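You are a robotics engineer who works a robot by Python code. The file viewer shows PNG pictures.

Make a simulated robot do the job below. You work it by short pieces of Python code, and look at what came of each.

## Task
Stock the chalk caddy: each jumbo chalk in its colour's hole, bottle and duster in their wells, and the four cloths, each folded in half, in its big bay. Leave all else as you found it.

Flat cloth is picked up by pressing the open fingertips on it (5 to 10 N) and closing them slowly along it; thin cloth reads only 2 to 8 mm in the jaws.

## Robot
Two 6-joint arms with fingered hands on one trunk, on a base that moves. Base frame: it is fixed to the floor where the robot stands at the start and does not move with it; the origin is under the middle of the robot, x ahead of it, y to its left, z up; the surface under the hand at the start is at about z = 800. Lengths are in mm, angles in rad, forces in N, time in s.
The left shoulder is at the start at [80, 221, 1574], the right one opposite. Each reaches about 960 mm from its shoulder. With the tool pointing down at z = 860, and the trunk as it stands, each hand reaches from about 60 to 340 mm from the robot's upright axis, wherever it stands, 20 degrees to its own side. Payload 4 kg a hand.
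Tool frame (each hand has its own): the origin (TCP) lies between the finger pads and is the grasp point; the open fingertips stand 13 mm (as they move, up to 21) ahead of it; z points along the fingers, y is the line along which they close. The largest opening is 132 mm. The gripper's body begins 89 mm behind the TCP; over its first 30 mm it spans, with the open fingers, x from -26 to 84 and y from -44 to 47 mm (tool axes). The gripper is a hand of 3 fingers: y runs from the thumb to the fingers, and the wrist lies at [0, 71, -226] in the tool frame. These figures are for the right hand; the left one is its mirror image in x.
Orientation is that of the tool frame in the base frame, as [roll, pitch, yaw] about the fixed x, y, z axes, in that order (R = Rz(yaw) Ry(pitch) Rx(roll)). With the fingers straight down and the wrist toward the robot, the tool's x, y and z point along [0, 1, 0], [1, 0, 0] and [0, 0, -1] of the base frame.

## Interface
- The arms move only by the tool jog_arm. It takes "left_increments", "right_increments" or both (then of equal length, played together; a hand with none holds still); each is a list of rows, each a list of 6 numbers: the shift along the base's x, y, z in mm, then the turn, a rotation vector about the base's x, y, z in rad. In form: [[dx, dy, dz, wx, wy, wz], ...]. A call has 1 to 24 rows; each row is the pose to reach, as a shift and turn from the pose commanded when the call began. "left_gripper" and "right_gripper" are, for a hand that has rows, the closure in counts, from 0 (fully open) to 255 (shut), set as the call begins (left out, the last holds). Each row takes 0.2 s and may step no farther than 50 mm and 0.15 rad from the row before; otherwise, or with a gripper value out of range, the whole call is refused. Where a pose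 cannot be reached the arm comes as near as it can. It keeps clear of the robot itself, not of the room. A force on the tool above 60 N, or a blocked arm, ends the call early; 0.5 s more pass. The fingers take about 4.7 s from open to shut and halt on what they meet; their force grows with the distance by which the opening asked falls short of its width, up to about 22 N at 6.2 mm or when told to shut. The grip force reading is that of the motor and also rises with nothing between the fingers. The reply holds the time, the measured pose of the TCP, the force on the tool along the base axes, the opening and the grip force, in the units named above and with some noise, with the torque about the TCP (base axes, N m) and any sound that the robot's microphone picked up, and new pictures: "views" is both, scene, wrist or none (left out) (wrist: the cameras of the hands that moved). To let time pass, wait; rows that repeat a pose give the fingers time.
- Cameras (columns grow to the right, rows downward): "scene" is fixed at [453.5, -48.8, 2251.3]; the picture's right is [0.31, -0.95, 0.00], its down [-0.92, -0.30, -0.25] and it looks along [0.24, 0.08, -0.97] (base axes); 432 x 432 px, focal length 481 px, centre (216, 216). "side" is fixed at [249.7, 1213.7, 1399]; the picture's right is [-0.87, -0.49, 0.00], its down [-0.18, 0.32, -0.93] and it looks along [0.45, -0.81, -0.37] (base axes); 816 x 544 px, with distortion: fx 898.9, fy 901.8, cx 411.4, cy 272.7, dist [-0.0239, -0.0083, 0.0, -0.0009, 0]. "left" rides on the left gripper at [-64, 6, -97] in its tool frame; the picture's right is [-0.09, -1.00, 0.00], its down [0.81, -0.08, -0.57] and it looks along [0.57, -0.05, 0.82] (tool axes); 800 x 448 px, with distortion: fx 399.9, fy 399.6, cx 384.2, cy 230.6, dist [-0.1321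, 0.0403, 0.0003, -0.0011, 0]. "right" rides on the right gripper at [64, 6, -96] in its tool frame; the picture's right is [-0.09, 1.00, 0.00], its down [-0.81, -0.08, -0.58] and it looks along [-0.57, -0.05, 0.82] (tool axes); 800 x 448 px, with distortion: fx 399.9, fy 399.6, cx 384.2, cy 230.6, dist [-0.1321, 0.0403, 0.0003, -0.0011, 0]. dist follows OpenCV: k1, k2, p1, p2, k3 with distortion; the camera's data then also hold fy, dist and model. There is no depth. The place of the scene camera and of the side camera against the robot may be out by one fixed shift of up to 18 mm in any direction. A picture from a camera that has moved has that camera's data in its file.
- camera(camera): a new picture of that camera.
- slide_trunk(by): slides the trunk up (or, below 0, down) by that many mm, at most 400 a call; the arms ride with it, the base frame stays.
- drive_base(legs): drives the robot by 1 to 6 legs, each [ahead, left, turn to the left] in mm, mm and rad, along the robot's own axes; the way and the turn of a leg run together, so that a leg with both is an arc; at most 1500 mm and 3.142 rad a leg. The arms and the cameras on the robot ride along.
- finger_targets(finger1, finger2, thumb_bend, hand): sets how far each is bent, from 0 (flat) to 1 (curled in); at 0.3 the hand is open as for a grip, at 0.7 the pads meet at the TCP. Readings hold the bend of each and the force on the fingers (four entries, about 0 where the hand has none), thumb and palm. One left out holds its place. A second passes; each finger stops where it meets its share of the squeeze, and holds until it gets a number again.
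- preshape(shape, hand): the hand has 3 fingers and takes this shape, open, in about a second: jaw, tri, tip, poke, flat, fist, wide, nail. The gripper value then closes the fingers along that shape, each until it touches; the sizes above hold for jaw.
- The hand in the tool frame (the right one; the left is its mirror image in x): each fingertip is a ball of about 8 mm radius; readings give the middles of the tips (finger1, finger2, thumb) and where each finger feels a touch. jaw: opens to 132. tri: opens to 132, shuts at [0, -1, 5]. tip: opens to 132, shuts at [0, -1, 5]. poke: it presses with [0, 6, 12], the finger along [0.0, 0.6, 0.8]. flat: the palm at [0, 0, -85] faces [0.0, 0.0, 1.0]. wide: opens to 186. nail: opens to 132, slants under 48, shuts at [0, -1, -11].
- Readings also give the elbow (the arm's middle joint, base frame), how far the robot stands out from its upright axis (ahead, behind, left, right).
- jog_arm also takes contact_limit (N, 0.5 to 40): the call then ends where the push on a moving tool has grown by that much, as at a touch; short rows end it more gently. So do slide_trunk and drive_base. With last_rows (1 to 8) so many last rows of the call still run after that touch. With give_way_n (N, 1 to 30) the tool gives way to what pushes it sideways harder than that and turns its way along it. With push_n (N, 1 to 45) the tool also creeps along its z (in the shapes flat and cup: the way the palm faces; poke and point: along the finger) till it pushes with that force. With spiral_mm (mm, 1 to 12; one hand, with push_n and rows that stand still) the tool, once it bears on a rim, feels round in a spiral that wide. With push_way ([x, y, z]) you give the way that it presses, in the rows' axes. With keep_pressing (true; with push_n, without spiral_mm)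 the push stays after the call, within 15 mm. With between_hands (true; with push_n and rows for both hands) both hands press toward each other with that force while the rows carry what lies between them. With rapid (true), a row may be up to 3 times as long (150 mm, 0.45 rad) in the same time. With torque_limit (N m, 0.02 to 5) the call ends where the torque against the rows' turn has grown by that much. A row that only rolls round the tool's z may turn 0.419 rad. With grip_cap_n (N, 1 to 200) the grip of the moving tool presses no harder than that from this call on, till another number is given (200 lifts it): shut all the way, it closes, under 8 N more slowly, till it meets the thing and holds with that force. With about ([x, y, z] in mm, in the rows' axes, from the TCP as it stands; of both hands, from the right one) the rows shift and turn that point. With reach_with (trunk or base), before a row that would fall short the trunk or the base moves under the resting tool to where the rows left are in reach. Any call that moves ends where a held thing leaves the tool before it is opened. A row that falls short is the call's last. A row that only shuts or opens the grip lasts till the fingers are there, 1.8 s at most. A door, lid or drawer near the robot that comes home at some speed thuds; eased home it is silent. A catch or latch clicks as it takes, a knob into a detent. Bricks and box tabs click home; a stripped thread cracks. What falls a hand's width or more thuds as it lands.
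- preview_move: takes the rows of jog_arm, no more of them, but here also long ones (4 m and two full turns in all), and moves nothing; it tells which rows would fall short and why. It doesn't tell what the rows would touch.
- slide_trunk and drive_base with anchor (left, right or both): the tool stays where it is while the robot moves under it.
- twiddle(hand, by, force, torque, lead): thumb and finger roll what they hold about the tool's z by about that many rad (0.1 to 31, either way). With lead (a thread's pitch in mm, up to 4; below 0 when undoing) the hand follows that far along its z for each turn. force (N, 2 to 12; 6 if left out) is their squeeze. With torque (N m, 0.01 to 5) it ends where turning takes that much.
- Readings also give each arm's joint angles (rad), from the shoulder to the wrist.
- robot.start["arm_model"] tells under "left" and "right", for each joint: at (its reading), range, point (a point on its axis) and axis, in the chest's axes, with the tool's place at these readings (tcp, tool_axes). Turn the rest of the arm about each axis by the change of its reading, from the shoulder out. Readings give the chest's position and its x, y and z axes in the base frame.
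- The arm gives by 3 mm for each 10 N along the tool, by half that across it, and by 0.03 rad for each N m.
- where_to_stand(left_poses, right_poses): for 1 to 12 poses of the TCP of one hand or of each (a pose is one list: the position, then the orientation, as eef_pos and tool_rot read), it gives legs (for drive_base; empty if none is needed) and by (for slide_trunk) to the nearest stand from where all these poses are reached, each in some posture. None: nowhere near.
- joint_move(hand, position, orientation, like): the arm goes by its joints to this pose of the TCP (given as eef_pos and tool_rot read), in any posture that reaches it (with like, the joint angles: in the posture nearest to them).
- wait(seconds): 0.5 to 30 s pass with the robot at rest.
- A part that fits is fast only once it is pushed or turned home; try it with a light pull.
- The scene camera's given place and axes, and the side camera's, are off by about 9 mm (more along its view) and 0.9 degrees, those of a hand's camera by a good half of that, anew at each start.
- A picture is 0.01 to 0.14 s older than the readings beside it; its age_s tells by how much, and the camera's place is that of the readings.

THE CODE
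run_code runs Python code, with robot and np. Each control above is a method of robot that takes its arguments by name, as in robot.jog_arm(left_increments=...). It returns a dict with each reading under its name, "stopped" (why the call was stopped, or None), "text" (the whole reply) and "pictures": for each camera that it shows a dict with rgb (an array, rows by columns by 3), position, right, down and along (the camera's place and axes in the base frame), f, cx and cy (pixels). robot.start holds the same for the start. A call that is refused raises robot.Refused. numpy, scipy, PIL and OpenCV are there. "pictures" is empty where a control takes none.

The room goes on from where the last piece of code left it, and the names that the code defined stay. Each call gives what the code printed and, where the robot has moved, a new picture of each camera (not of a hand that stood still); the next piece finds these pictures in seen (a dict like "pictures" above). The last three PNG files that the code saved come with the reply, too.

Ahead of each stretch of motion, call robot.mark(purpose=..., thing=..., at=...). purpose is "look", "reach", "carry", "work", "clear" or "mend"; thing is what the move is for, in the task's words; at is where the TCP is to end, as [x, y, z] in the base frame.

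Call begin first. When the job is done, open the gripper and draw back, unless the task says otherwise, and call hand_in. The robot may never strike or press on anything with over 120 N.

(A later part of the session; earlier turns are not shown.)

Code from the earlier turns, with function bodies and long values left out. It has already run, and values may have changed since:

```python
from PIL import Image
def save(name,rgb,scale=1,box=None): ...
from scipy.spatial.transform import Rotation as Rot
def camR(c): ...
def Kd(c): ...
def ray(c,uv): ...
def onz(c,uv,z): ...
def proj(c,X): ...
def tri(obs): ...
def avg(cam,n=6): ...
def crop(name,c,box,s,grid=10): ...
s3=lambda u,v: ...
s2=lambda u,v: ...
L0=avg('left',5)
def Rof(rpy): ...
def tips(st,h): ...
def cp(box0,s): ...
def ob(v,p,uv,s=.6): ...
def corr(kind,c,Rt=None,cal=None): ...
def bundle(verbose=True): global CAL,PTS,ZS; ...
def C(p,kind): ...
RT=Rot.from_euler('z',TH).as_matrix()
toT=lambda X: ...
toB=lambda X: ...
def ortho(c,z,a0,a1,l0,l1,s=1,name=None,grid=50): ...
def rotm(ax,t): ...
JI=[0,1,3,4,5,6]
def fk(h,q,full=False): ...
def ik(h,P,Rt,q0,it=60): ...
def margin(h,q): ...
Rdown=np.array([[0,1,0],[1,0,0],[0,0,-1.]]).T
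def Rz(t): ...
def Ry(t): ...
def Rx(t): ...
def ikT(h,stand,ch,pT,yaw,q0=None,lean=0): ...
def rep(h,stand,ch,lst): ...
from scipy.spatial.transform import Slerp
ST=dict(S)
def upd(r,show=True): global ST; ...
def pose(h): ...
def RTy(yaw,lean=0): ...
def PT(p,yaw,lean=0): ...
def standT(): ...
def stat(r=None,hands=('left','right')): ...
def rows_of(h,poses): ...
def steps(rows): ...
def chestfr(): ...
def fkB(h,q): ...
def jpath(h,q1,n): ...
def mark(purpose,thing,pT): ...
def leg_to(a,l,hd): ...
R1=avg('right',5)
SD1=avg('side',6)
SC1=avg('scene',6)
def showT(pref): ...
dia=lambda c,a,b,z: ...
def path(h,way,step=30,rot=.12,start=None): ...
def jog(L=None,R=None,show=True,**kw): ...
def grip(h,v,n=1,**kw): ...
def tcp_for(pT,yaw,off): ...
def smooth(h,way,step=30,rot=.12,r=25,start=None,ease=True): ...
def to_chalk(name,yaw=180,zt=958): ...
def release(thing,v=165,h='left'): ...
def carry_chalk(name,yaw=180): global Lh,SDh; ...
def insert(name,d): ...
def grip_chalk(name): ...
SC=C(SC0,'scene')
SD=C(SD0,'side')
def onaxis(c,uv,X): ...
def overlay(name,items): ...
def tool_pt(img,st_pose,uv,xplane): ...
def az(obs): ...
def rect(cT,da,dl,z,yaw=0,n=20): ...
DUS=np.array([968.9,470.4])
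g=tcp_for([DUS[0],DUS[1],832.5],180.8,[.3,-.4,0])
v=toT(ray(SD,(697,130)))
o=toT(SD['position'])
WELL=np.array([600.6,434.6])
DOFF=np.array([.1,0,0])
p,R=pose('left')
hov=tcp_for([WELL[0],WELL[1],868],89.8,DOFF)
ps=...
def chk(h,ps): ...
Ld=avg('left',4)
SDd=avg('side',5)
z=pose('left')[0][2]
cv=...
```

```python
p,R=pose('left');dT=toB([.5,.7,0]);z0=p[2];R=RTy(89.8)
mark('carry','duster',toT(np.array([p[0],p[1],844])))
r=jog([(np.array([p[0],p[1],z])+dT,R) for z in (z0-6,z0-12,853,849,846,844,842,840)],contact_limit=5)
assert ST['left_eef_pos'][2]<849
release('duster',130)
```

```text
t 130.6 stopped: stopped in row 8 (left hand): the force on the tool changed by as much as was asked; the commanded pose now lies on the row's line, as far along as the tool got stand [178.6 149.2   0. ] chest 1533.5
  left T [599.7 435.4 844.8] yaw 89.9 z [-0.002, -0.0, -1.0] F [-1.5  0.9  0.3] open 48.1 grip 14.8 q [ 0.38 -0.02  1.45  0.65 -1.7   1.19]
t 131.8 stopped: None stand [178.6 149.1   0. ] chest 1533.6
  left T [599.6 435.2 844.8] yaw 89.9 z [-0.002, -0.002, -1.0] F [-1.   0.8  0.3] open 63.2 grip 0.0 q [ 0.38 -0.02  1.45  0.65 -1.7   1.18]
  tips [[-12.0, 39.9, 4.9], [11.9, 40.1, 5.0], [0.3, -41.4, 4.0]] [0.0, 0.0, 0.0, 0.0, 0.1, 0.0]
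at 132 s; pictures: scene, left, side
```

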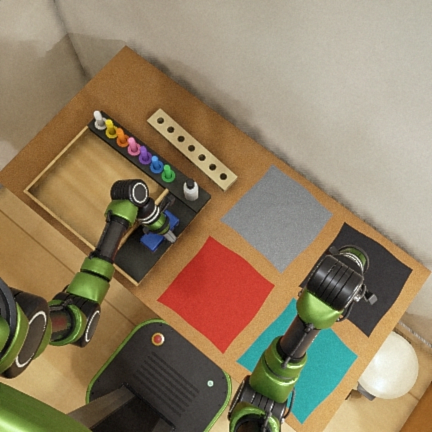

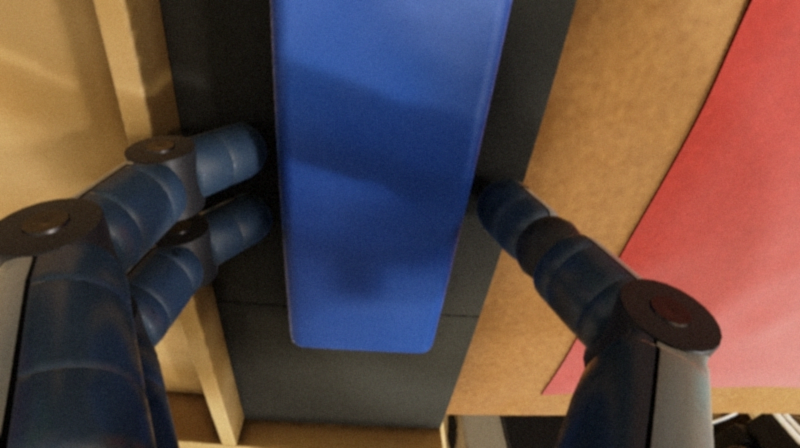

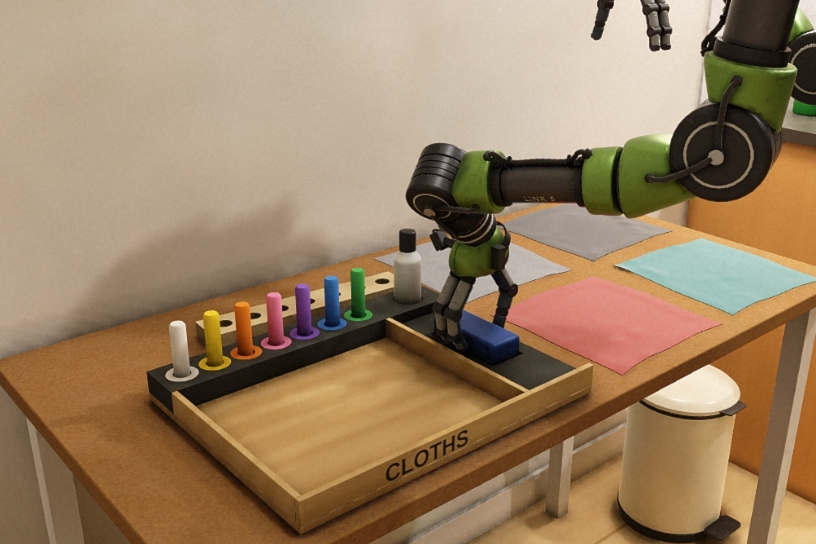

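```python
SD1c=C(SD1,'side');SC1c=C(SC1,'scene')
im1=ortho(SC,803,400,1030,-290,360,1.2,'a.png');im2=ortho(SD1c,803,400,1030,-290,360,1.2,'b.png')
a=np.hstack([np.array(Image.open('a.png')),np.array(Image.open('b.png'))]);Image.fromarray(a).save('a.png')
showT(('t_','teal'))
import os;os.remove('b.png')
```

```text
t_blk_fl [988.6  18.  802. ]
t_blk_fr [ 996.  -230.1  801.8]
t_blk_nl [736.9  11.8 802.1]
t_blk_nr [ 745.4 -237.   801.8]
t_grey_fl [999.6 306.2 802. ]
t_grey_fr [986.3  58.  802. ]
t_grey_nl [748.8 322.4 801.5]
t_grey_nr [734.9  74.4 802.1]
t_red_fl [691.3 315.9 801.9]
t_red_fr [695.1  66.7 802.2]
t_red_nl [440.  313.7 801.5]
t_red_nr [443.3  65.6 801.8]
t_tab_fr [1025.7 -277.   801.8]
t_teal_fr [ 683.7 -242.2  802.2]
t_teal_nl [450.9  24.1 801.5]
teal_fl [700.8   4.9 803.9]
at 132 s; pictures: a.png
```

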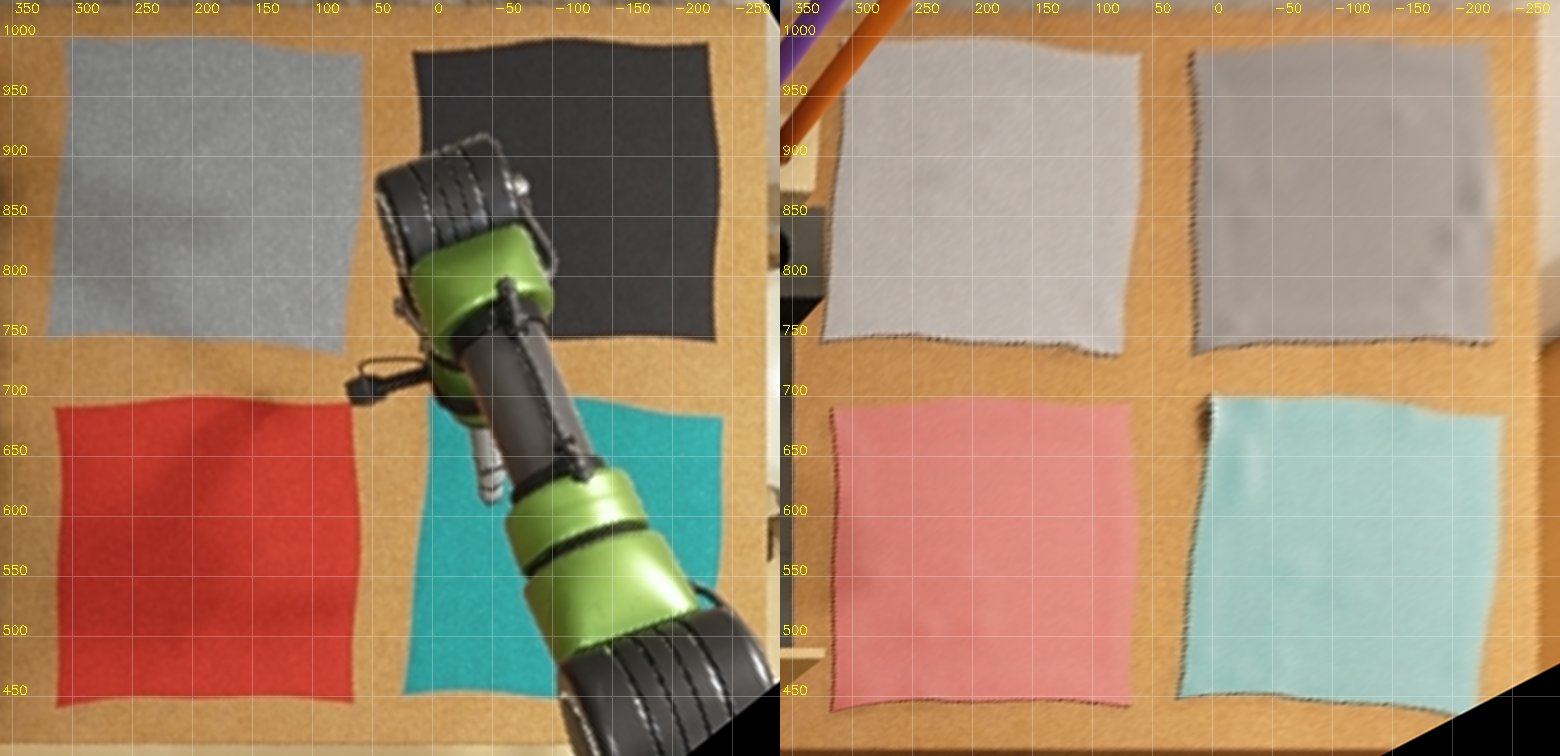

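```python
stat()
CL={'red':((568.5,279),(569.5,91)),'grey':((873,279),(861.5,91)),'teal':((575,-20),(561,-208)),'black':((864.5,-21),(869.5,-209))}
def RC(yaw,tilt=0): 
    """tilt>0: the fingers point away from the robot (thumb side up)"""
    return RT@Rz(np.radians(yaw-180))@Ry(-np.radians(tilt))@Rz(np.pi)@Rdown
def emu(stand,ch,pT,R):
    a,l,hd=standT();Rr=Rz(np.radians(hd-stand[2]))
    p=Rr@(np.array(pT,float)-[stand[0],stand[1],ch])+[a,l,ST['chest position'][2]]
    return toB(p),RT@Rr@RT.T@R
def ikS(h,stand,ch,pT,R,q0):
    Rb=Rz(np.radians(stand[2]));P=Rb.T@(np.array(pT,float)-[stand[0],stand[1],ch])-[5.7,0,0]
    q,e=ik(h,P,Rb.T@RT.T@R,q0,80);pts=fk(h,q,True)[2]@Rb.T+[stand[0],stand[1],ch]
    return q,e,pts
def segd(a,b,c,d):
    A=np.linspace(a,b,30);B=np.linspace(c,d,30);return np.linalg.norm(A[:,None]-B[None],axis=2).min()
def both(nm,stand,ch,pl,pr,yl,yr,tilt=0):
    ql,el,Pl=ikS('left',stand,ch,pl,RC(yl,tilt),np.array([.3,.3,0,1.6,.3,-1.3,2.6]));qr,er,Pr=ikS('right',stand,ch,pr,RC(yr,tilt),np.array([-.6,.4,0,1.4,-.4,-1.3,-2.4]))
    print('%-9s'%nm,'L',ql[JI],'%.3f'%el,'R',qr[JI],'%.3f'%er,'m %.2f %.2f'%(margin('left',ql).min(),margin('right',qr).min()),'forearms %.0f'%segd(Pl[2],Pl[4],Pr[2],Pr[4]),'elb',Pl[2].round(),Pr[2].round())
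CH=1354
for n,st in (('red',(50,20,0)),('grey',(190,30,0)),('teal',(50,-270,0)),('black',(170,-260,0))):
    (a1,l1_),(a2,l2_)=CL[n]
    for z in (816,980): both(n,st,CH,(a1,l1_,z),(a2,l2_,z),176,180)
for st in ((150,310,0),(150,300,12)):
    print(st)
    for a,z,tl in ((670,985,0),(680,925,0),(620,880,20),(570,830,35),(480,830,20),(540,930,20)): both('bay',st,CH,(a,759,z),(a,571,z),176,180,tl)
```

```text
t 131.8 stopped: None stand [178.6 149.1   0. ] chest 1533.6
  left T [599.6 435.2 844.8] yaw 89.9 z [-0.002, -0.002, -1.0] F [-1.   0.8  0.3] open 63.2 grip 0.0 q [ 0.38 -0.02  1.45  0.65 -1.7   1.18]
  right T [ 716.     1.1 1193.4] yaw 169.9 z [-0.009, -0.002, -1.0] F [0.1 0.1 0.2] open 131.9 grip 0.1 q [-0.21  0.29  2.15 -0.25 -1.78 -2.89]
red       L [ 0.12 -0.02  1.88  0.13 -1.18  2.95] 0.000 R [-0.67  0.25  1.55 -0.43 -1.25 -2.45] 0.000 m 0.06 0.55 forearms 192 elb [156. 244. 979.] [ 226. -122. 1000.]
red       L [ 0.12  0.17  2.18  0.12 -1.66  3.  ] 0.006 R [-0.67  0.39  1.85 -0.41 -1.65 -2.63] 0.000 m 0.00 0.35 forearms 192 elb [225. 252. 992.] [ 265.  -91. 1023.]
grey      L [ 0.06  0.42  1.29  0.1  -1.03  2.99] 0.000 R [-0.5   0.62  0.97 -0.37 -0.99 -2.53] 0.000 m 0.01 0.47 forearms 192 elb [ 454.  262. 1029.] [ 484.  -73. 1072.]
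grey      L [ 0.06  0.54  1.6   0.09 -1.45  3.  ] 0.028 R [-0.5   0.69  1.33 -0.32 -1.4  -2.69] 0.000 m 0.00 0.31 forearms 192 elb [ 489.  265. 1053.] [ 500.  -64. 1090.]
teal      L [ 0.09 -0.    1.86  0.11 -1.17  2.97] 0.000 R [-0.67  0.21  1.6  -0.43 -1.26 -2.46] 0.000 m 0.03 0.54 forearms 191 elb [162. -46. 980.] [ 217. -419.  996.]
teal      L [ 0.09  0.18  2.16  0.1  -1.66  3.  ] 0.025 R [-0.67  0.36  1.89 -0.41 -1.67 -2.64] 0.000 m 0.00 0.34 forearms 192 elb [230. -40. 993.] [ 258. -387. 1018.]
black     L [ 0.04  0.46  1.24  0.09 -1.01  3.  ] 0.007 R [-0.46  0.7   0.82 -0.37 -0.92 -2.55] 0.000 m 0.00 0.45 forearms 193 elb [ 445.  -31. 1035.] [ 488. -360. 1094.]
black     L [ 0.04  0.56  1.56  0.07 -1.43  3.  ] 0.044 R [-0.46  0.75  1.23 -0.3  -1.34 -2.71] 0.000 m 0.00 0.29 forearms 193 elb [ 478.  -29. 1059.] [ 498. -356. 1106.]
(150, 310, 0)
bay       L [ 0.56  0.32  1.97  0.39 -1.69  2.68] 0.000 R [-0.92  0.74  1.26 -0.53 -1.54 -2.33] 0.000 m 0.31 0.47 forearms 173 elb [ 357.  614. 1012.] [ 395.  311. 1103.]
bay       L [ 0.55  0.26  1.86  0.38 -1.53  2.62] 0.000 R [-0.91  0.71  1.13 -0.54 -1.39 -2.26] 0.000 m 0.38 0.61 forearms 170 elb [ 340.  601. 1003.] [ 394.  304. 1095.]
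bay       L [ 0.77 -0.07  2.02  0.76 -1.21  2.31] 0.000 R [-1.1   0.45  1.32 -0.93 -1.29 -2.  ] 0.000 m 0.55 0.72 forearms 146 elb [233. 538. 978.] [ 315.  266. 1034.]
bay       L [ 1.01 -0.26  1.91  1.23 -1.13  1.8 ] 0.000 R [-1.27  0.35  1.21 -1.3  -1.28 -1.64] 0.000 m 0.65 0.60 forearms 107 elb [194. 481. 982.] [ 275.  245. 1015.]
bay       L [ 1.15 -0.32  2.09  0.97 -1.38  1.92] 0.000 R [-1.36  0.31  1.4  -1.02 -1.46 -1.8 ] 0.000 m 0.48 0.51 forearms 81 elb [193. 456. 986.] [ 257.  235. 1009.]
bay       L [ 0.96 -0.17  2.26  0.85 -1.44  2.3 ] 0.000 R [-1.24  0.39  1.57 -0.96 -1.5  -2.07] 0.000 m 0.30 0.51 forearms 131 elb [212. 511. 978.] [ 284.  258. 1023.]
(150, 300, 12)
bay       L [ 0.3   0.41  1.83  0.36 -1.63  2.7 ] 0.000 R [-0.76  0.64  1.44 -0.56 -1.63 -2.34] 0.000 m 0.30 0.38 forearms 176 elb [ 340.  621. 1027.] [ 414.  309. 1077.]
bay       L [ 0.29  0.36  1.72  0.35 -1.47  2.65] 0.000 R [-0.74  0.6   1.32 -0.55 -1.49 -2.27] 0.000 m 0.35 0.52 forearms 173 elb [ 325.  611. 1017.] [ 411.  298. 1067.]
bay       L [ 0.47  0.02  1.92  0.7  -1.15  2.37] 0.000 R [-0.96  0.37  1.45 -0.95 -1.37 -2.  ] 0.000 m 0.63 0.64 forearms 157 elb [212. 559. 980.] [ 337.  257. 1019.]
bay       L [ 0.67 -0.19  1.85  1.19 -1.    1.86] 0.000 R [-1.14  0.28  1.31 -1.29 -1.36 -1.65] 0.000 m 0.71 0.65 forearms 128 elb [157. 506. 979.] [ 301.  236. 1005.]
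bay       L [ 0.79 -0.26  2.04  0.92 -1.26  2.03] 0.000 R [-1.23  0.25  1.48 -1.03 -1.54 -1.77] 0.000 m 0.52 0.47 forearms 109 elb [145. 481. 982.] [ 287.  229. 1001.]
bay       L [ 0.63 -0.09  2.19  0.77 -1.36  2.37] 0.000 R [-1.11  0.33  1.66 -0.99 -1.58 -2.06] 0.000 m 0.38 0.43 forearms 145 elb [181. 534. 978.] [ 309.  252. 1013.]
at 132 s; pictures: none, as the robot has not moved
```

```python
for st in ((70,300,10),(40,300,12),(90,290,18)):
    print(st)
    for a,z,tl in ((670,985,0),(690,925,0),(620,880,20),(570,830,30),(490,830,15),(540,930,15)): both('bay',st,CH,(a,759,z),(a,571,z),180,180,tl)
ortho(C(R1,'right'),760,-500,450,400,1350,.8,'a.png',100);ortho(C(L0,'left'),760,-500,450,400,1350,.8,'b.png',100)
Image.fromarray(np.hstack([np.array(Image.open('a.png')),np.array(Image.open('b.png'))])).save('a.png');os.remove('b.png')
STR=(50,10,0)
(a1,l1_),(a2,l2_)=CL['red']
gl=emu(STR,CH,(a1,l1_,862),RC(174));gr=emu(STR,CH,(a2,l2_,862),RC(180));print(toT(gl[0]),toT(gr[0]))
p,R=pose('left')
def fit(psL,psR):
    n=max(len(psL),len(psR))
    def rs(h,ps):
        if len(ps)==n: return ps
        full=[pose(h)]+ps;t=np.linspace(0,1,len(full));u=np.linspace(0,1,n+1)[1:]
        P=np.array([x[0] for x in full]);sl=Slerp(t,Rot.from_matrix([x[1] for x in full]))
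        return [(np.array([np.interp(v,t,P[:,k]) for k in range(3)]),sl(v).as_matrix()) for v in u]
    return rs('left',psL),rs('right',psR)
pl,pr=fit(smooth('left',[(p+[0,0,70],RTy(92),40),(toB([640,425,1000]),RTy(135),60),gl],32,.14),smooth('right',[gr],32))
print(len(pl),robot.preview_move(left_increments=rows_of('left',pl),right_increments=rows_of('right',pr))['text']);chk('left',pl)
```

```text
(70, 300, 10)
bay       L [ 0.26  0.56  1.58  0.28 -1.5   2.78] 0.000 R [-0.68  0.8   1.14 -0.51 -1.46 -2.35] 0.000 m 0.23 0.55 forearms 174 elb [ 315.  628. 1057.] [ 376.  319. 1122.]
bay       L [ 0.25  0.54  1.42  0.27 -1.32  2.74] 0.000 R [-0.66  0.81  0.94 -0.52 -1.28 -2.28] 0.000 m 0.26 0.72 forearms 173 elb [ 312.  623. 1054.] [ 383.  316. 1125.]
bay       L [ 0.38  0.15  1.75  0.57 -1.02  2.51] 0.000 R [-0.85  0.5   1.25 -0.91 -1.21 -2.03] 0.000 m 0.49 0.80 forearms 161 elb [187. 580. 990.] [ 293.  276. 1043.]
bay       L [ 0.5  -0.05  1.76  0.92 -0.83  2.14] 0.000 R [-0.98  0.38  1.21 -1.18 -1.19 -1.74] 0.000 m 0.81 0.81 forearms 147 elb [122. 543. 978.] [ 253.  256. 1021.]
bay       L [ 0.56 -0.1   1.93  0.66 -1.12  2.34] 0.000 R [-1.04  0.34  1.38 -0.9  -1.38 -1.9 ] 0.000 m 0.63 0.63 forearms 141 elb [106. 530. 978.] [ 239.  247. 1014.]
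bay       L [ 0.47  0.08  2.04  0.54 -1.31  2.58] 0.000 R [-0.95  0.44  1.52 -0.84 -1.47 -2.15] 0.000 m 0.42 0.54 forearms 158 elb [159. 570. 984.] [ 266.  272. 1032.]
(40, 300, 12)
bay       L [ 0.2   0.64  1.43  0.26 -1.43  2.78] 0.000 R [-0.62  0.84  1.06 -0.5  -1.41 -2.36] 0.000 m 0.22 0.60 forearms 175 elb [ 302.  632. 1078.] [ 366.  323. 1134.]
bay       L [ 0.18  0.64  1.25  0.26 -1.25  2.75] 0.000 R [-0.59  0.87  0.84 -0.51 -1.23 -2.28] 0.000 m 0.25 0.72 forearms 174 elb [ 303.  629. 1078.] [ 375.  322. 1141.]
bay       L [ 0.3   0.24  1.64  0.54 -0.97  2.54] 0.000 R [-0.78  0.52  1.21 -0.9  -1.17 -2.04] 0.000 m 0.46 0.84 forearms 165 elb [177. 593. 999.] [ 281.  283. 1049.]
bay       L [ 0.4   0.03  1.67  0.88 -0.77  2.19] 0.000 R [-0.91  0.4   1.18 -1.18 -1.15 -1.75] 0.000 m 0.81 0.86 forearms 154 elb [109. 560. 981.] [ 240.  262. 1024.]
bay       L [ 0.45 -0.03  1.85  0.61 -1.07  2.4 ] 0.000 R [-0.96  0.36  1.36 -0.89 -1.34 -1.93] 0.000 m 0.60 0.67 forearms 149 elb [ 90. 548. 979.] [ 224.  253. 1017.]
bay       L [ 0.38  0.15  1.95  0.5  -1.27  2.62] 0.000 R [-0.88  0.46  1.49 -0.82 -1.43 -2.17] 0.000 m 0.39 0.57 forearms 162 elb [146. 583. 990.] [ 253.  277. 1036.]
(90, 290, 18)
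bay       L [ 0.12  0.59  1.52  0.28 -1.47  2.77] 0.000 R [-0.59  0.69  1.34 -0.53 -1.56 -2.36] 0.000 m 0.23 0.45 forearms 174 elb [ 311.  625. 1065.] [ 395.  315. 1091.]
bay       L [ 0.11  0.58  1.35  0.28 -1.3   2.73] 0.000 R [-0.57  0.68  1.18 -0.53 -1.4  -2.29] 0.000 m 0.27 0.61 forearms 173 elb [ 311.  621. 1063.] [ 399.  308. 1088.]
bay       L [ 0.24  0.19  1.7   0.57 -1.01  2.51] 0.000 R [-0.78  0.41  1.39 -0.92 -1.3  -2.03] 0.000 m 0.49 0.71 forearms 161 elb [186. 580. 994.] [ 314.  266. 1026.]
bay       L [ 0.35 -0.01  1.72  0.92 -0.82  2.15] 0.000 R [-0.93  0.31  1.32 -1.18 -1.28 -1.74] 0.000 m 0.85 0.73 forearms 148 elb [121. 544. 979.] [ 279.  244. 1009.]
bay       L [ 0.41 -0.07  1.9   0.65 -1.11  2.34] 0.000 R [-0.99  0.28  1.47 -0.92 -1.46 -1.87] 0.000 m 0.66 0.54 forearms 142 elb [103. 532. 978.] [ 267.  238. 1005.]
bay       L [ 0.33  0.11  2.    0.53 -1.3   2.58] 0.000 R [-0.89  0.38  1.63 -0.87 -1.55 -2.13] 0.000 m 0.42 0.46 forearms 158 elb [157. 570. 986.] [ 292.  264. 1020.]
[ 696.99  418.4  1041.6 ] [ 698.08  230.4  1041.6 ]
14 every row is in reach
left fingertips at the last pose, as now bent (base frame): [[770.0, 173.0, 1036.0], [759.0, 152.0, 1036.0], [837.0, 126.0, 1037.0]]
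right fingertips at the last pose, as now bent (base frame): [[661.0, -17.0, 1037.0], [670.0, 6.0, 1037.0], [805.0, -58.0, 1038.0]]
[600. 435. 860.] 90 [ 0.37 -0.02  1.48  0.65 -1.72  1.22] 0.0
[600. 435. 889.] 92 [ 0.37 -0.03  1.59  0.67 -1.78  1.29] 0.0
[603. 434. 919.] 96 [ 0.37 -0.05  1.69  0.69 -1.8   1.41] 0.0
[610. 433. 937.] 103 [ 0.37 -0.06  1.75  0.7  -1.75  1.55] 0.0
[617. 431. 952.] 111 [ 0.36 -0.06  1.8   0.7  -1.7   1.68] 0.0
[624. 429. 967.] 118 [ 0.34 -0.07  1.85  0.69 -1.64  1.82] 0.0
[631. 427. 981.] 126 [ 0.33 -0.07  1.9   0.66 -1.58  1.96] 0.0
[640. 426. 994.] 133 [ 0.31 -0.07  1.93  0.62 -1.53  2.1 ] 0.0
[ 649.  424. 1005.] 141 [ 0.28 -0.06  1.96  0.56 -1.47  2.24] 0.0
[ 659.  423. 1014.] 148 [ 0.25 -0.05  1.97  0.49 -1.42  2.38] 0.0
[ 670.  422. 1022.] 155 [ 0.22 -0.03  1.98  0.41 -1.37  2.53] 0.0
[ 681.  420. 1030.] 163 [ 0.19 -0.01  1.98  0.32 -1.34  2.68] 0.0
[ 692.  419. 1038.] 170 [ 0.16  0.01  1.98  0.22 -1.32  2.83] 0.0
[ 697.  418. 1042.] 174 [ 0.14  0.02  1.97  0.17 -1.32  2.91] 0.0
at 132 s; pictures: scene, side, a.png
```

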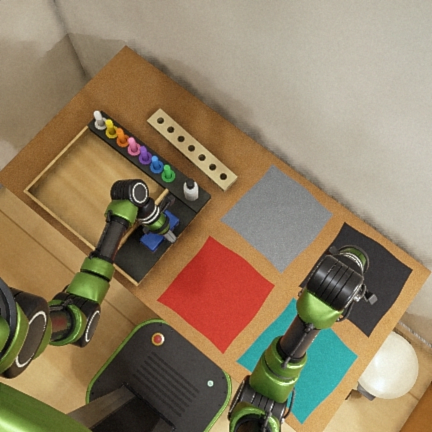

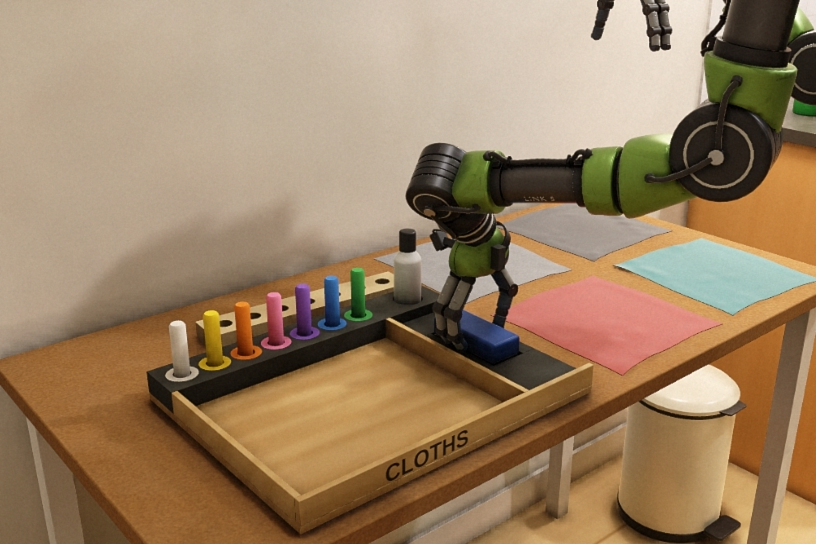

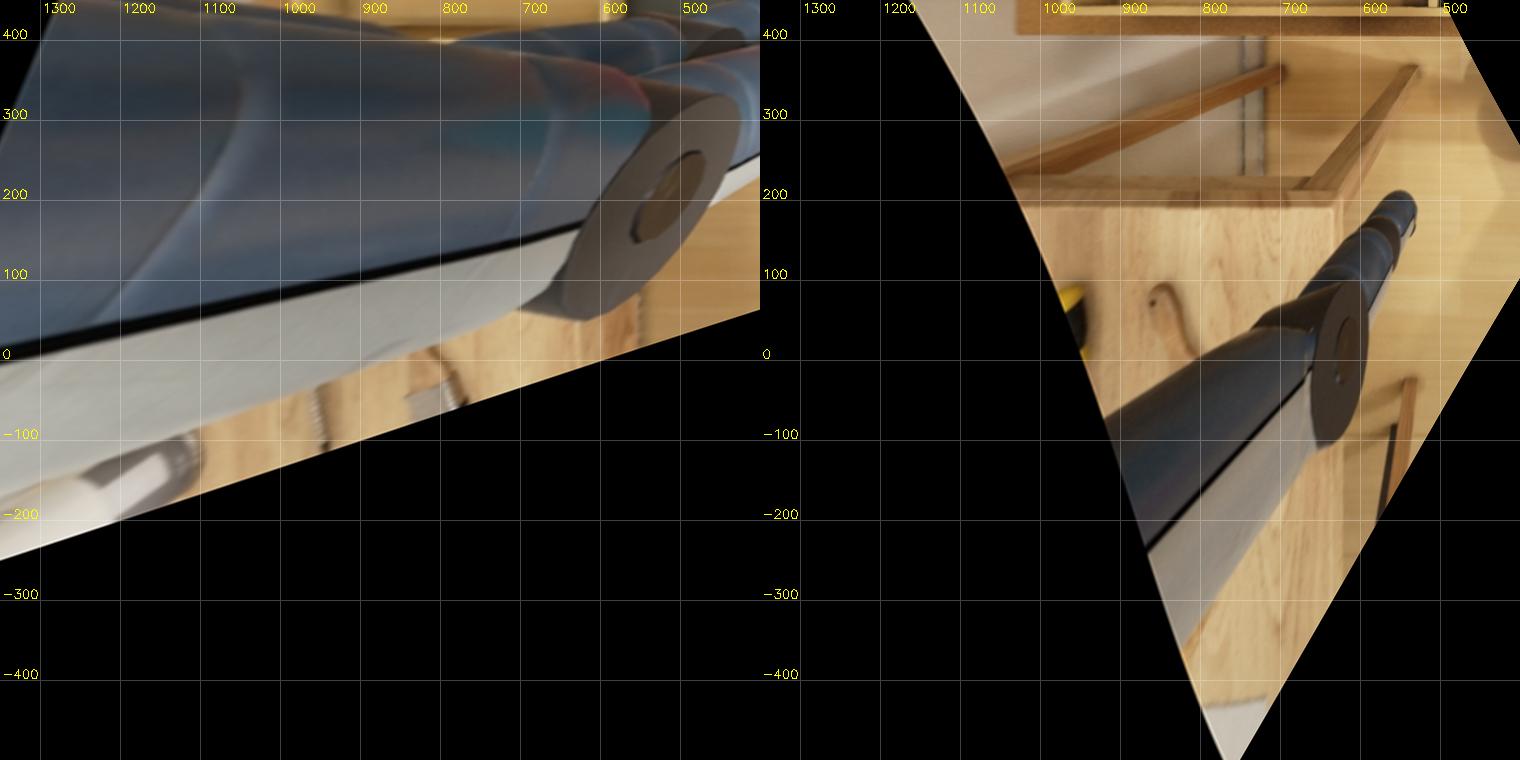

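```python
mark('reach','red cloth',(a1,l1_,862))
jog(pl[:],pr[:],right_gripper=167)
upd(robot.drive_base(legs=[leg_to(*STR)]))
upd(robot.slide_trunk(by=float(CH-ST['chest position'][2])))
print(ST['left_fingertips'],ST['right_fingertips'])
```

```text
t 135.1 stopped: None stand [178.6 149.1   0. ] chest 1533.6
  left T [ 697.1  418.9 1041.4] yaw 174.1 z [-0.002, 0.0, -1.0] F [-1.1  0.3 -0.1] open 63.2 grip 0.0 q [ 0.14  0.01  1.99  0.16 -1.32  2.91]
  right T [ 697.7  230.4 1041.8] yaw 179.8 z [-0.002, 0.004, -1.0] F [ 0.7 -0.2  0.2] open 45.5 grip 0.0 q [-0.68  0.28  1.66 -0.43 -1.38 -2.49]
t 137.2 stopped: None stand [51.1 13.   0.1] chest 1533.6
  left T [ 568.7  278.  1042.2] yaw 174.1 z [-0.002, 0.0, -1.0] F [-0.8  1.4 -0.3] open 63.2 grip 0.1 q [ 0.15  0.01  1.99  0.17 -1.33  2.9 ]
  right T [ 569.4   89.5 1042. ] yaw 180.0 z [-0.002, 0.005, -1.0] F [ 0.4 -0.4  0.2] open 45.5 grip 0.0 q [-0.69  0.28  1.66 -0.43 -1.37 -2.49]
t 139.7 stopped: None stand [51.2 13.1  0.1] chest 1353.9
  left T [569.9 279.1 862.4] yaw 174.1 z [-0.004, -0.002, -1.0] F [-0.   0.1  0.4] open 63.2 grip 0.0 q [ 0.14  0.02  1.99  0.17 -1.33  2.91]
  right T [571.   91.  863.1] yaw 180.0 z [-0.002, 0.005, -1.0] F [ 0.2 -0.2  0.3] open 45.5 grip 0.0 q [-0.68  0.28  1.66 -0.43 -1.38 -2.49]
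[[-12.0, 39.9, 4.9], [11.9, 40.1, 5.0], [0.3, -41.4, 4.0]] [[11.8, 31.7, 5.0], [-11.9, 30.6, 5.2], [0.1, -32.2, 4.1]]
at 140 s; pictures: scene, right, left, side
```

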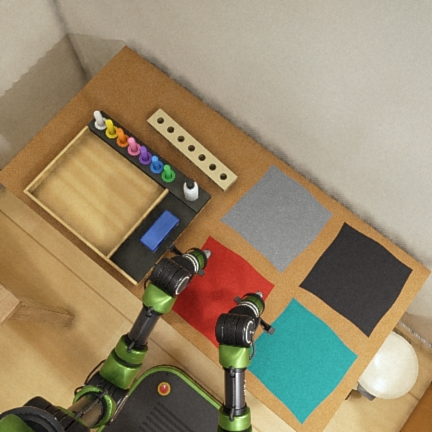

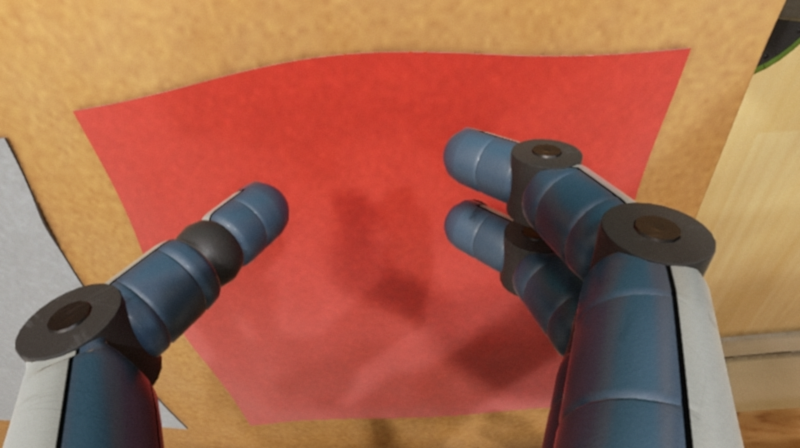

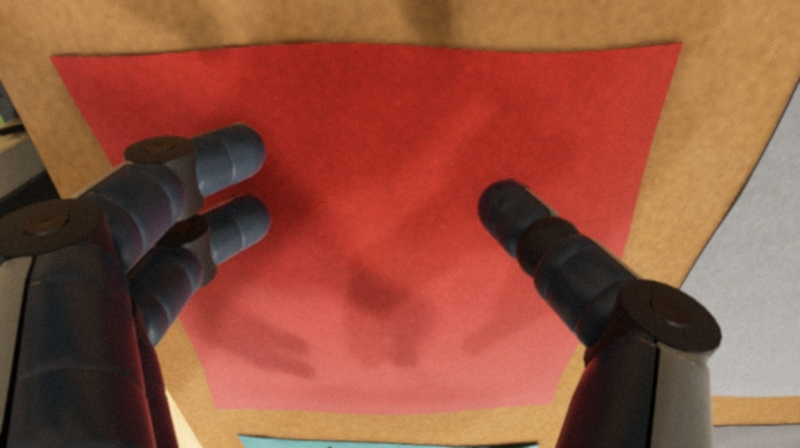

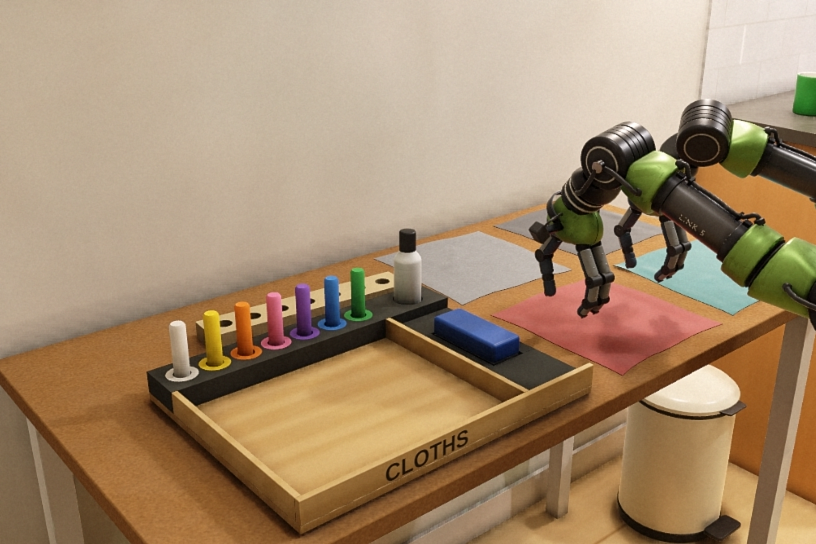

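```python
cl=C(seen['left'],'left');cr_=C(seen['right'],'right')
print([toT(onz(cl,p,803)).round(1) for p in ((52,56),(682,42))],[toT(onz(cr_,p,803)).round(1) for p in ((75,112),(690,48))])
YL,YR=174,180
def pair(name,z,tilt=-1.0,yl=None,yr=None):
    (a1,l1_),(a2,l2_)=CL[name]
    return (toB([a1-.5,l1_,z]),RC(yl or YL,tilt)),(toB([a2-.5,l2_,z]),RC(yr or YR,tilt))
gl,gr=pair('red',819)
mark('reach','red cloth',toT(gl[0]))
pl,pr=fit(smooth('left',[gl],14),smooth('right',[gr],14));jog(pl,pr,left_gripper=167)
def still(n,**kw):
    r=upd(robot.jog_arm(left_increments=[[0]*6]*n,right_increments=[[0]*6]*n,**kw));
    for h in('left','right'): print('  ',h,ST[h+'_fingertips'],ST[h+'_finger forces'])
    return r
r=still(4,push_n=7);print(r['text'][:600])
```

```text
[array([443.1, 314.2, 803. ]), array([692.2, 315.3, 803. ])] [array([693.4,  67.8, 803. ]), array([443.3,  65.9, 803. ])]
t 141.1 stopped: None stand [51.2 13.1  0.1] chest 1354.4
  left T [568.  279.  818.7] yaw 174.1 z [-0.013, 0.004, -1.0] F [0.  0.8 0.3] open 44.1 grip 0.0 q [ 0.14 -0.01  1.89  0.17 -1.21  2.89]
  right T [568.7  90.8 818. ] yaw 180.0 z [-0.02, 0.002, -1.0] F [0.2 0.1 0.1] open 45.5 grip 0.0 q [-0.68  0.26  1.55 -0.43 -1.28 -2.44]
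t 142.5 stopped: None stand [51.2 13.1  0.1] chest 1354.5
  left T [568.1 279.1 815.1] yaw 174.1 z [-0.008, 0.004, -1.0] F [-0.6  0.5  8. ] open 45.5 grip 0.1 q [ 0.14 -0.01  1.88  0.17 -1.19  2.88]
  right T [569.1  90.7 815.4] yaw 180.0 z [-0.011, 0.002, -1.0] F [-0.7 -0.2  8.3] open 44.7 grip 0.1 q [-0.68  0.26  1.54 -0.44 -1.26 -2.43]
   left [[-11.9, 31.4, 4.9], [12.0, 31.2, 5.0], [-0.2, -30.4, 4.2]] [0.0, 0.0, 0.0, 0.0, 0.0, 0.1]
   right [[11.8, 31.7, 5.0], [-11.9, 30.6, 5.2], [0.5, -31.0, 4.3]] [0.0, 0.0, 0.1, 0.0, 0.0, 0.0]
time_s: 142.5
left_eef_pos: [630.1, 59.5, 815.1]
left_tool_rot: [3.133, 0.003, -2.037]
left_force: [-0.4, 0.7, 8.0]
left_mean force: [-0.49, 0.57, 5.24]
left_ft_torque: [0.01, -0.03, 0.03]
left_opening: 45.5
left_grip_force: 0.1
left_shape: jaw
left_bend: [0.56, 0.56, 0.56]
left_finger forces: [0.0, 0.0, 0.0, 0.0, 0.0, 0.1]
left_fingertips: [[-11.9, 31.4, 4.9], [12.0, 31.2, 5.0], [-0.2, -30.4, 4.2]]
left_joint angles: [0.141, -0.014, 0.0, 1.878, 0.166, -1.194, 2.883]
left_elbow: [237.0, 162.0, 979.0]
right_eef_pos: [564.3, -117.0, 815.4]
right_tool_rot: [3.131, 0.002, -1.934]
right_force: [-0.
at 143 s; pictures: scene, right, left, side
```

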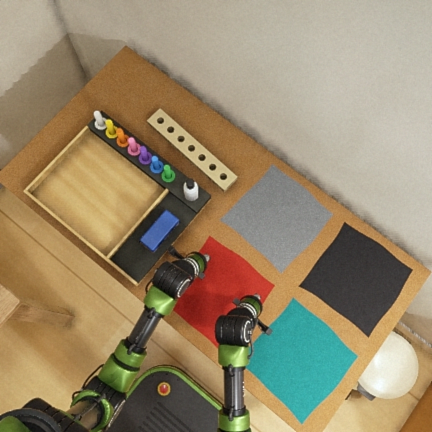

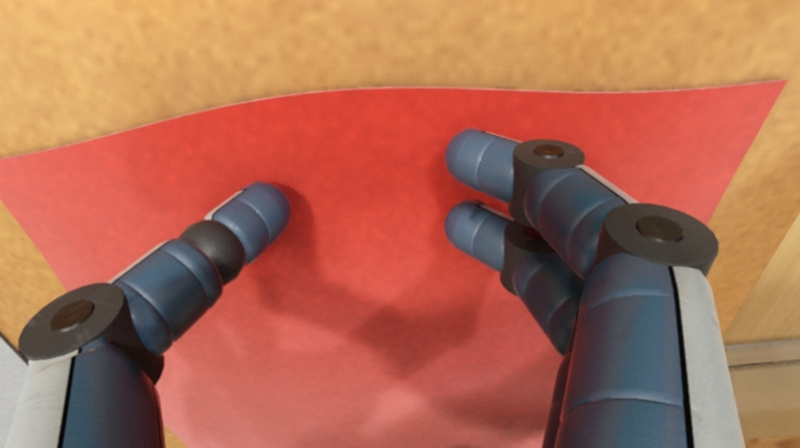

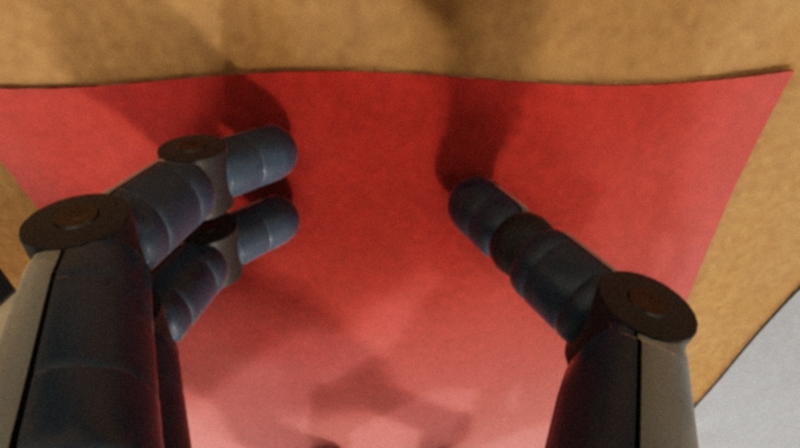

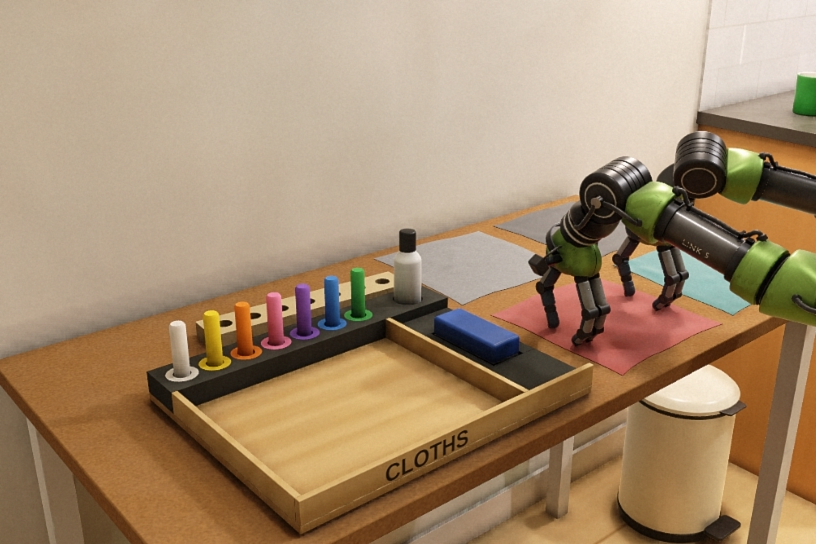

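```python
mark('work','red cloth',toT(pose('left')[0]))
r=still(10,push_n=7,left_gripper=255,right_gripper=255,grip_cap_n=200)
SDx=avg('side',4);crop('a.png',SDx,(470,220,750,400),5,20)
```

```text
t 145.7 stopped: stopped in row 1 (left hand): the held thing left the tool; the commanded pose is now the measured one stand [51.2 13.   0.1] chest 1354.4
  left T [568.2 278.7 814.6] yaw 174.1 z [-0.015, 0.006, -1.0] F [-0.6 -0.1  3.2] open 0.3 grip 0.2 q [ 0.14 -0.01  1.88  0.16 -1.2   2.89]
  right T [568.5  91.  814.4] yaw 180.0 z [-0.018, 0.002, -1.0] F [ 0.1 -0.4  2.3] open 9.6 grip 21.6 q [-0.68  0.26  1.54 -0.43 -1.26 -2.44]
   left [[-12.2, -2.5, 3.4], [11.8, -1.4, 4.2], [-0.1, -15.4, 3.1]] [0.1, 0.0, 0.0, 0.0, 0.1, 0.1]
   right [[11.7, 2.5, 1.2], [-12.3, -3.4, 1.1], [-0.2, -13.5, 0.7]] [0.1, 0.0, 0.0, 0.1, 0.0, 0.0]
at 146 s; pictures: scene, right, left, side, a.png
```

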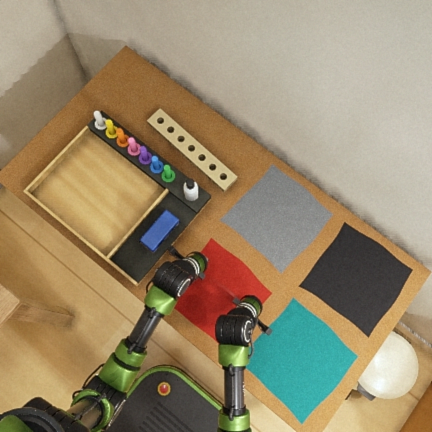

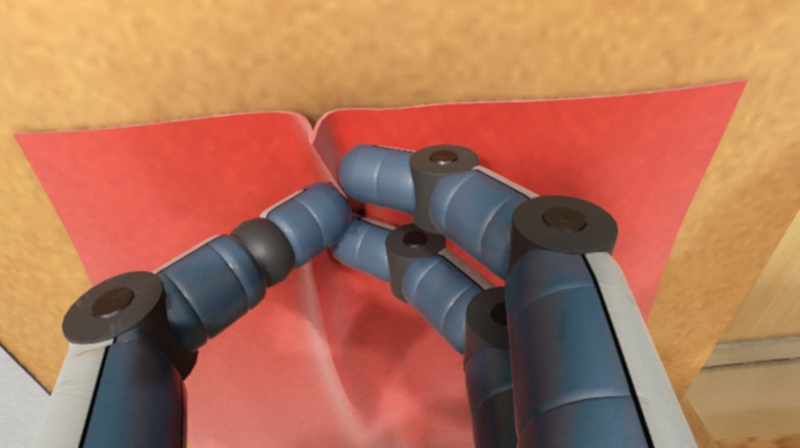

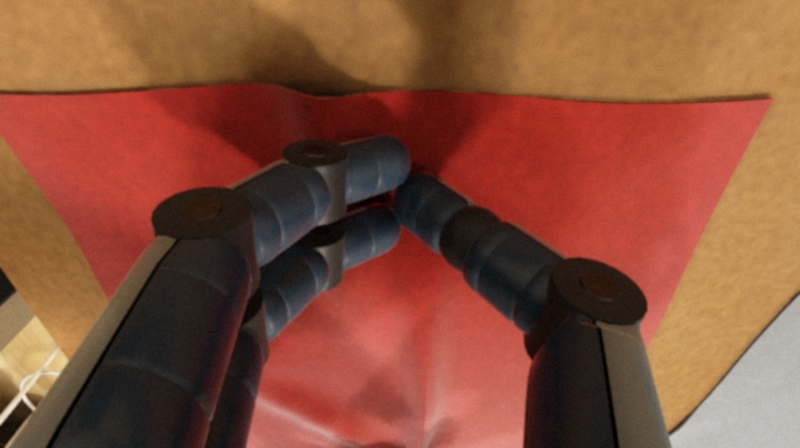

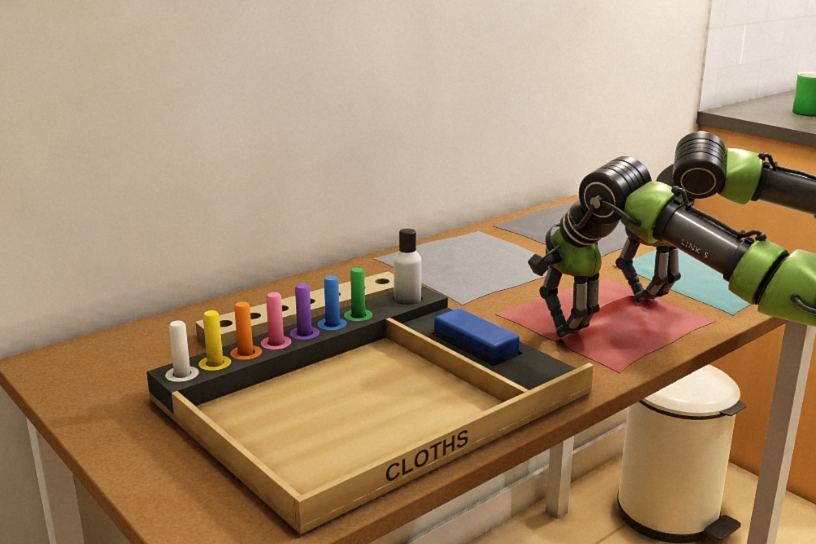

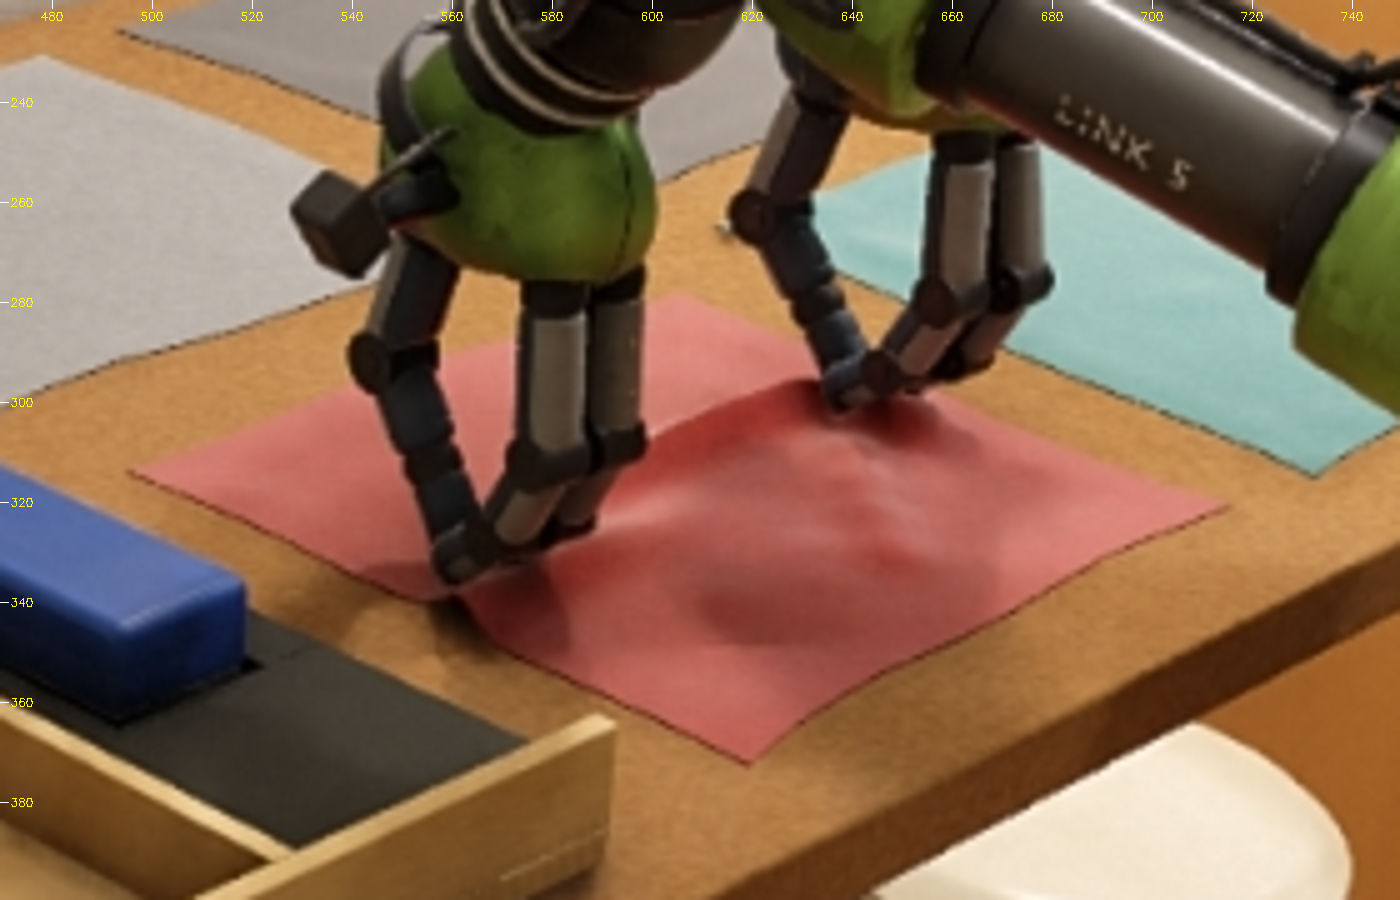

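```python
print(r['text'])
Lx=avg('left',4);Rx_=avg('right',4)
def bright(c,g=.65):
    c=dict(c);c['rgb']=255*(np.clip(c['rgb'],0,255)/255)**g;return c
crop('a.png',bright(Lx),(220,60,540,330),4,20);crop('b.png',Rx_,(200,70,520,340),4,20)
cl=C(Lx,'left');cr_=C(Rx_,'right')
print([toT(onz(cl,p,803)).round(1) for p in ((772,98),)],[toT(onz(cr_,p,803)).round(1) for p in ((15,134),(746,81))])
sdF=cp((470,220),5);print([toT(onz(SD,sdF(*p),802.5)).round(1) for p in ((127,472),(750,767),(1230,508),(680,294))])
```

```text
time_s: 145.7
left_eef_pos: [630.1, 59.1, 814.6]
left_tool_rot: [3.126, 0.004, -2.037]
left_force: [-0.6, 0.1, 3.2]
left_ft_torque: [-0.1, -0.19, 0.0]
left_opening: 0.3
left_grip_force: 0.2
left_shape: jaw
left_bend: [0.74, 0.74, 0.65]
left_finger forces: [0.1, 0.0, 0.0, 0.0, 0.1, 0.1]
left_fingertips: [[-12.2, -2.5, 3.4], [11.8, -1.4, 4.2], [-0.1, -15.4, 3.1]]
left_joint angles: [0.14, -0.012, 0.0, 1.878, 0.162, -1.201, 2.887]
left_elbow: [238.0, 162.0, 979.0]
right_eef_pos: [563.8, -116.5, 814.4]
right_tool_rot: [3.124, 0.002, -1.934]
right_force: [0.0, -0.4, 2.3]
right_ft_torque: [0.05, -0.02, -0.01]
right_opening: 9.6
right_grip_force: 21.6
right_shape: jaw
right_bend: [0.73, 0.75, 0.64]
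right_finger forces: [0.1, 0.0, 0.0, 0.1, 0.0, 0.0]
right_fingertips: [[11.7, 2.5, 1.2], [-12.3, -3.4, 1.1], [-0.2, -13.5, 0.7]]
right_joint angles: [-0.684, 0.258, 0.0, 1.541, -0.431, -1.265, -2.435]
right_elbow: [175.0, -202.0, 1002.0]
left joints allow a turn about the tool's z of: [1.571, 0.0]
right joints allow a turn about the tool's z of: [1.396, -0.349]
trunk travel left (down, up): [-607.0, 233.0]
robot x, y, heading: [52.5, -6.0, -0.361]
stands out: [580.0, 290.0, 360.0, 320.0]
chest position: [55.2, -9.7, 1354.4]
chest axes: [[0.9363, -0.3511, -0.0016], [0.3511, 0.9363, -0.0006], [0.0017, 0.0, 1.0]]
stopped in row 1 (left hand): the held thing left the tool; the commanded pose is now the measured one
[array([689.7, 307.2, 803. ])] [array([669.9,  59.7, 803. ]), array([455.1,  65.4, 803. ])]
[array([688.2, 309.1, 802.5]), array([443.9, 314.3, 802.5]), array([453.2,  68.1, 802.5]), array([670.6,  61.8, 802.5])]
at 146 s; pictures: a.png, b.png
```

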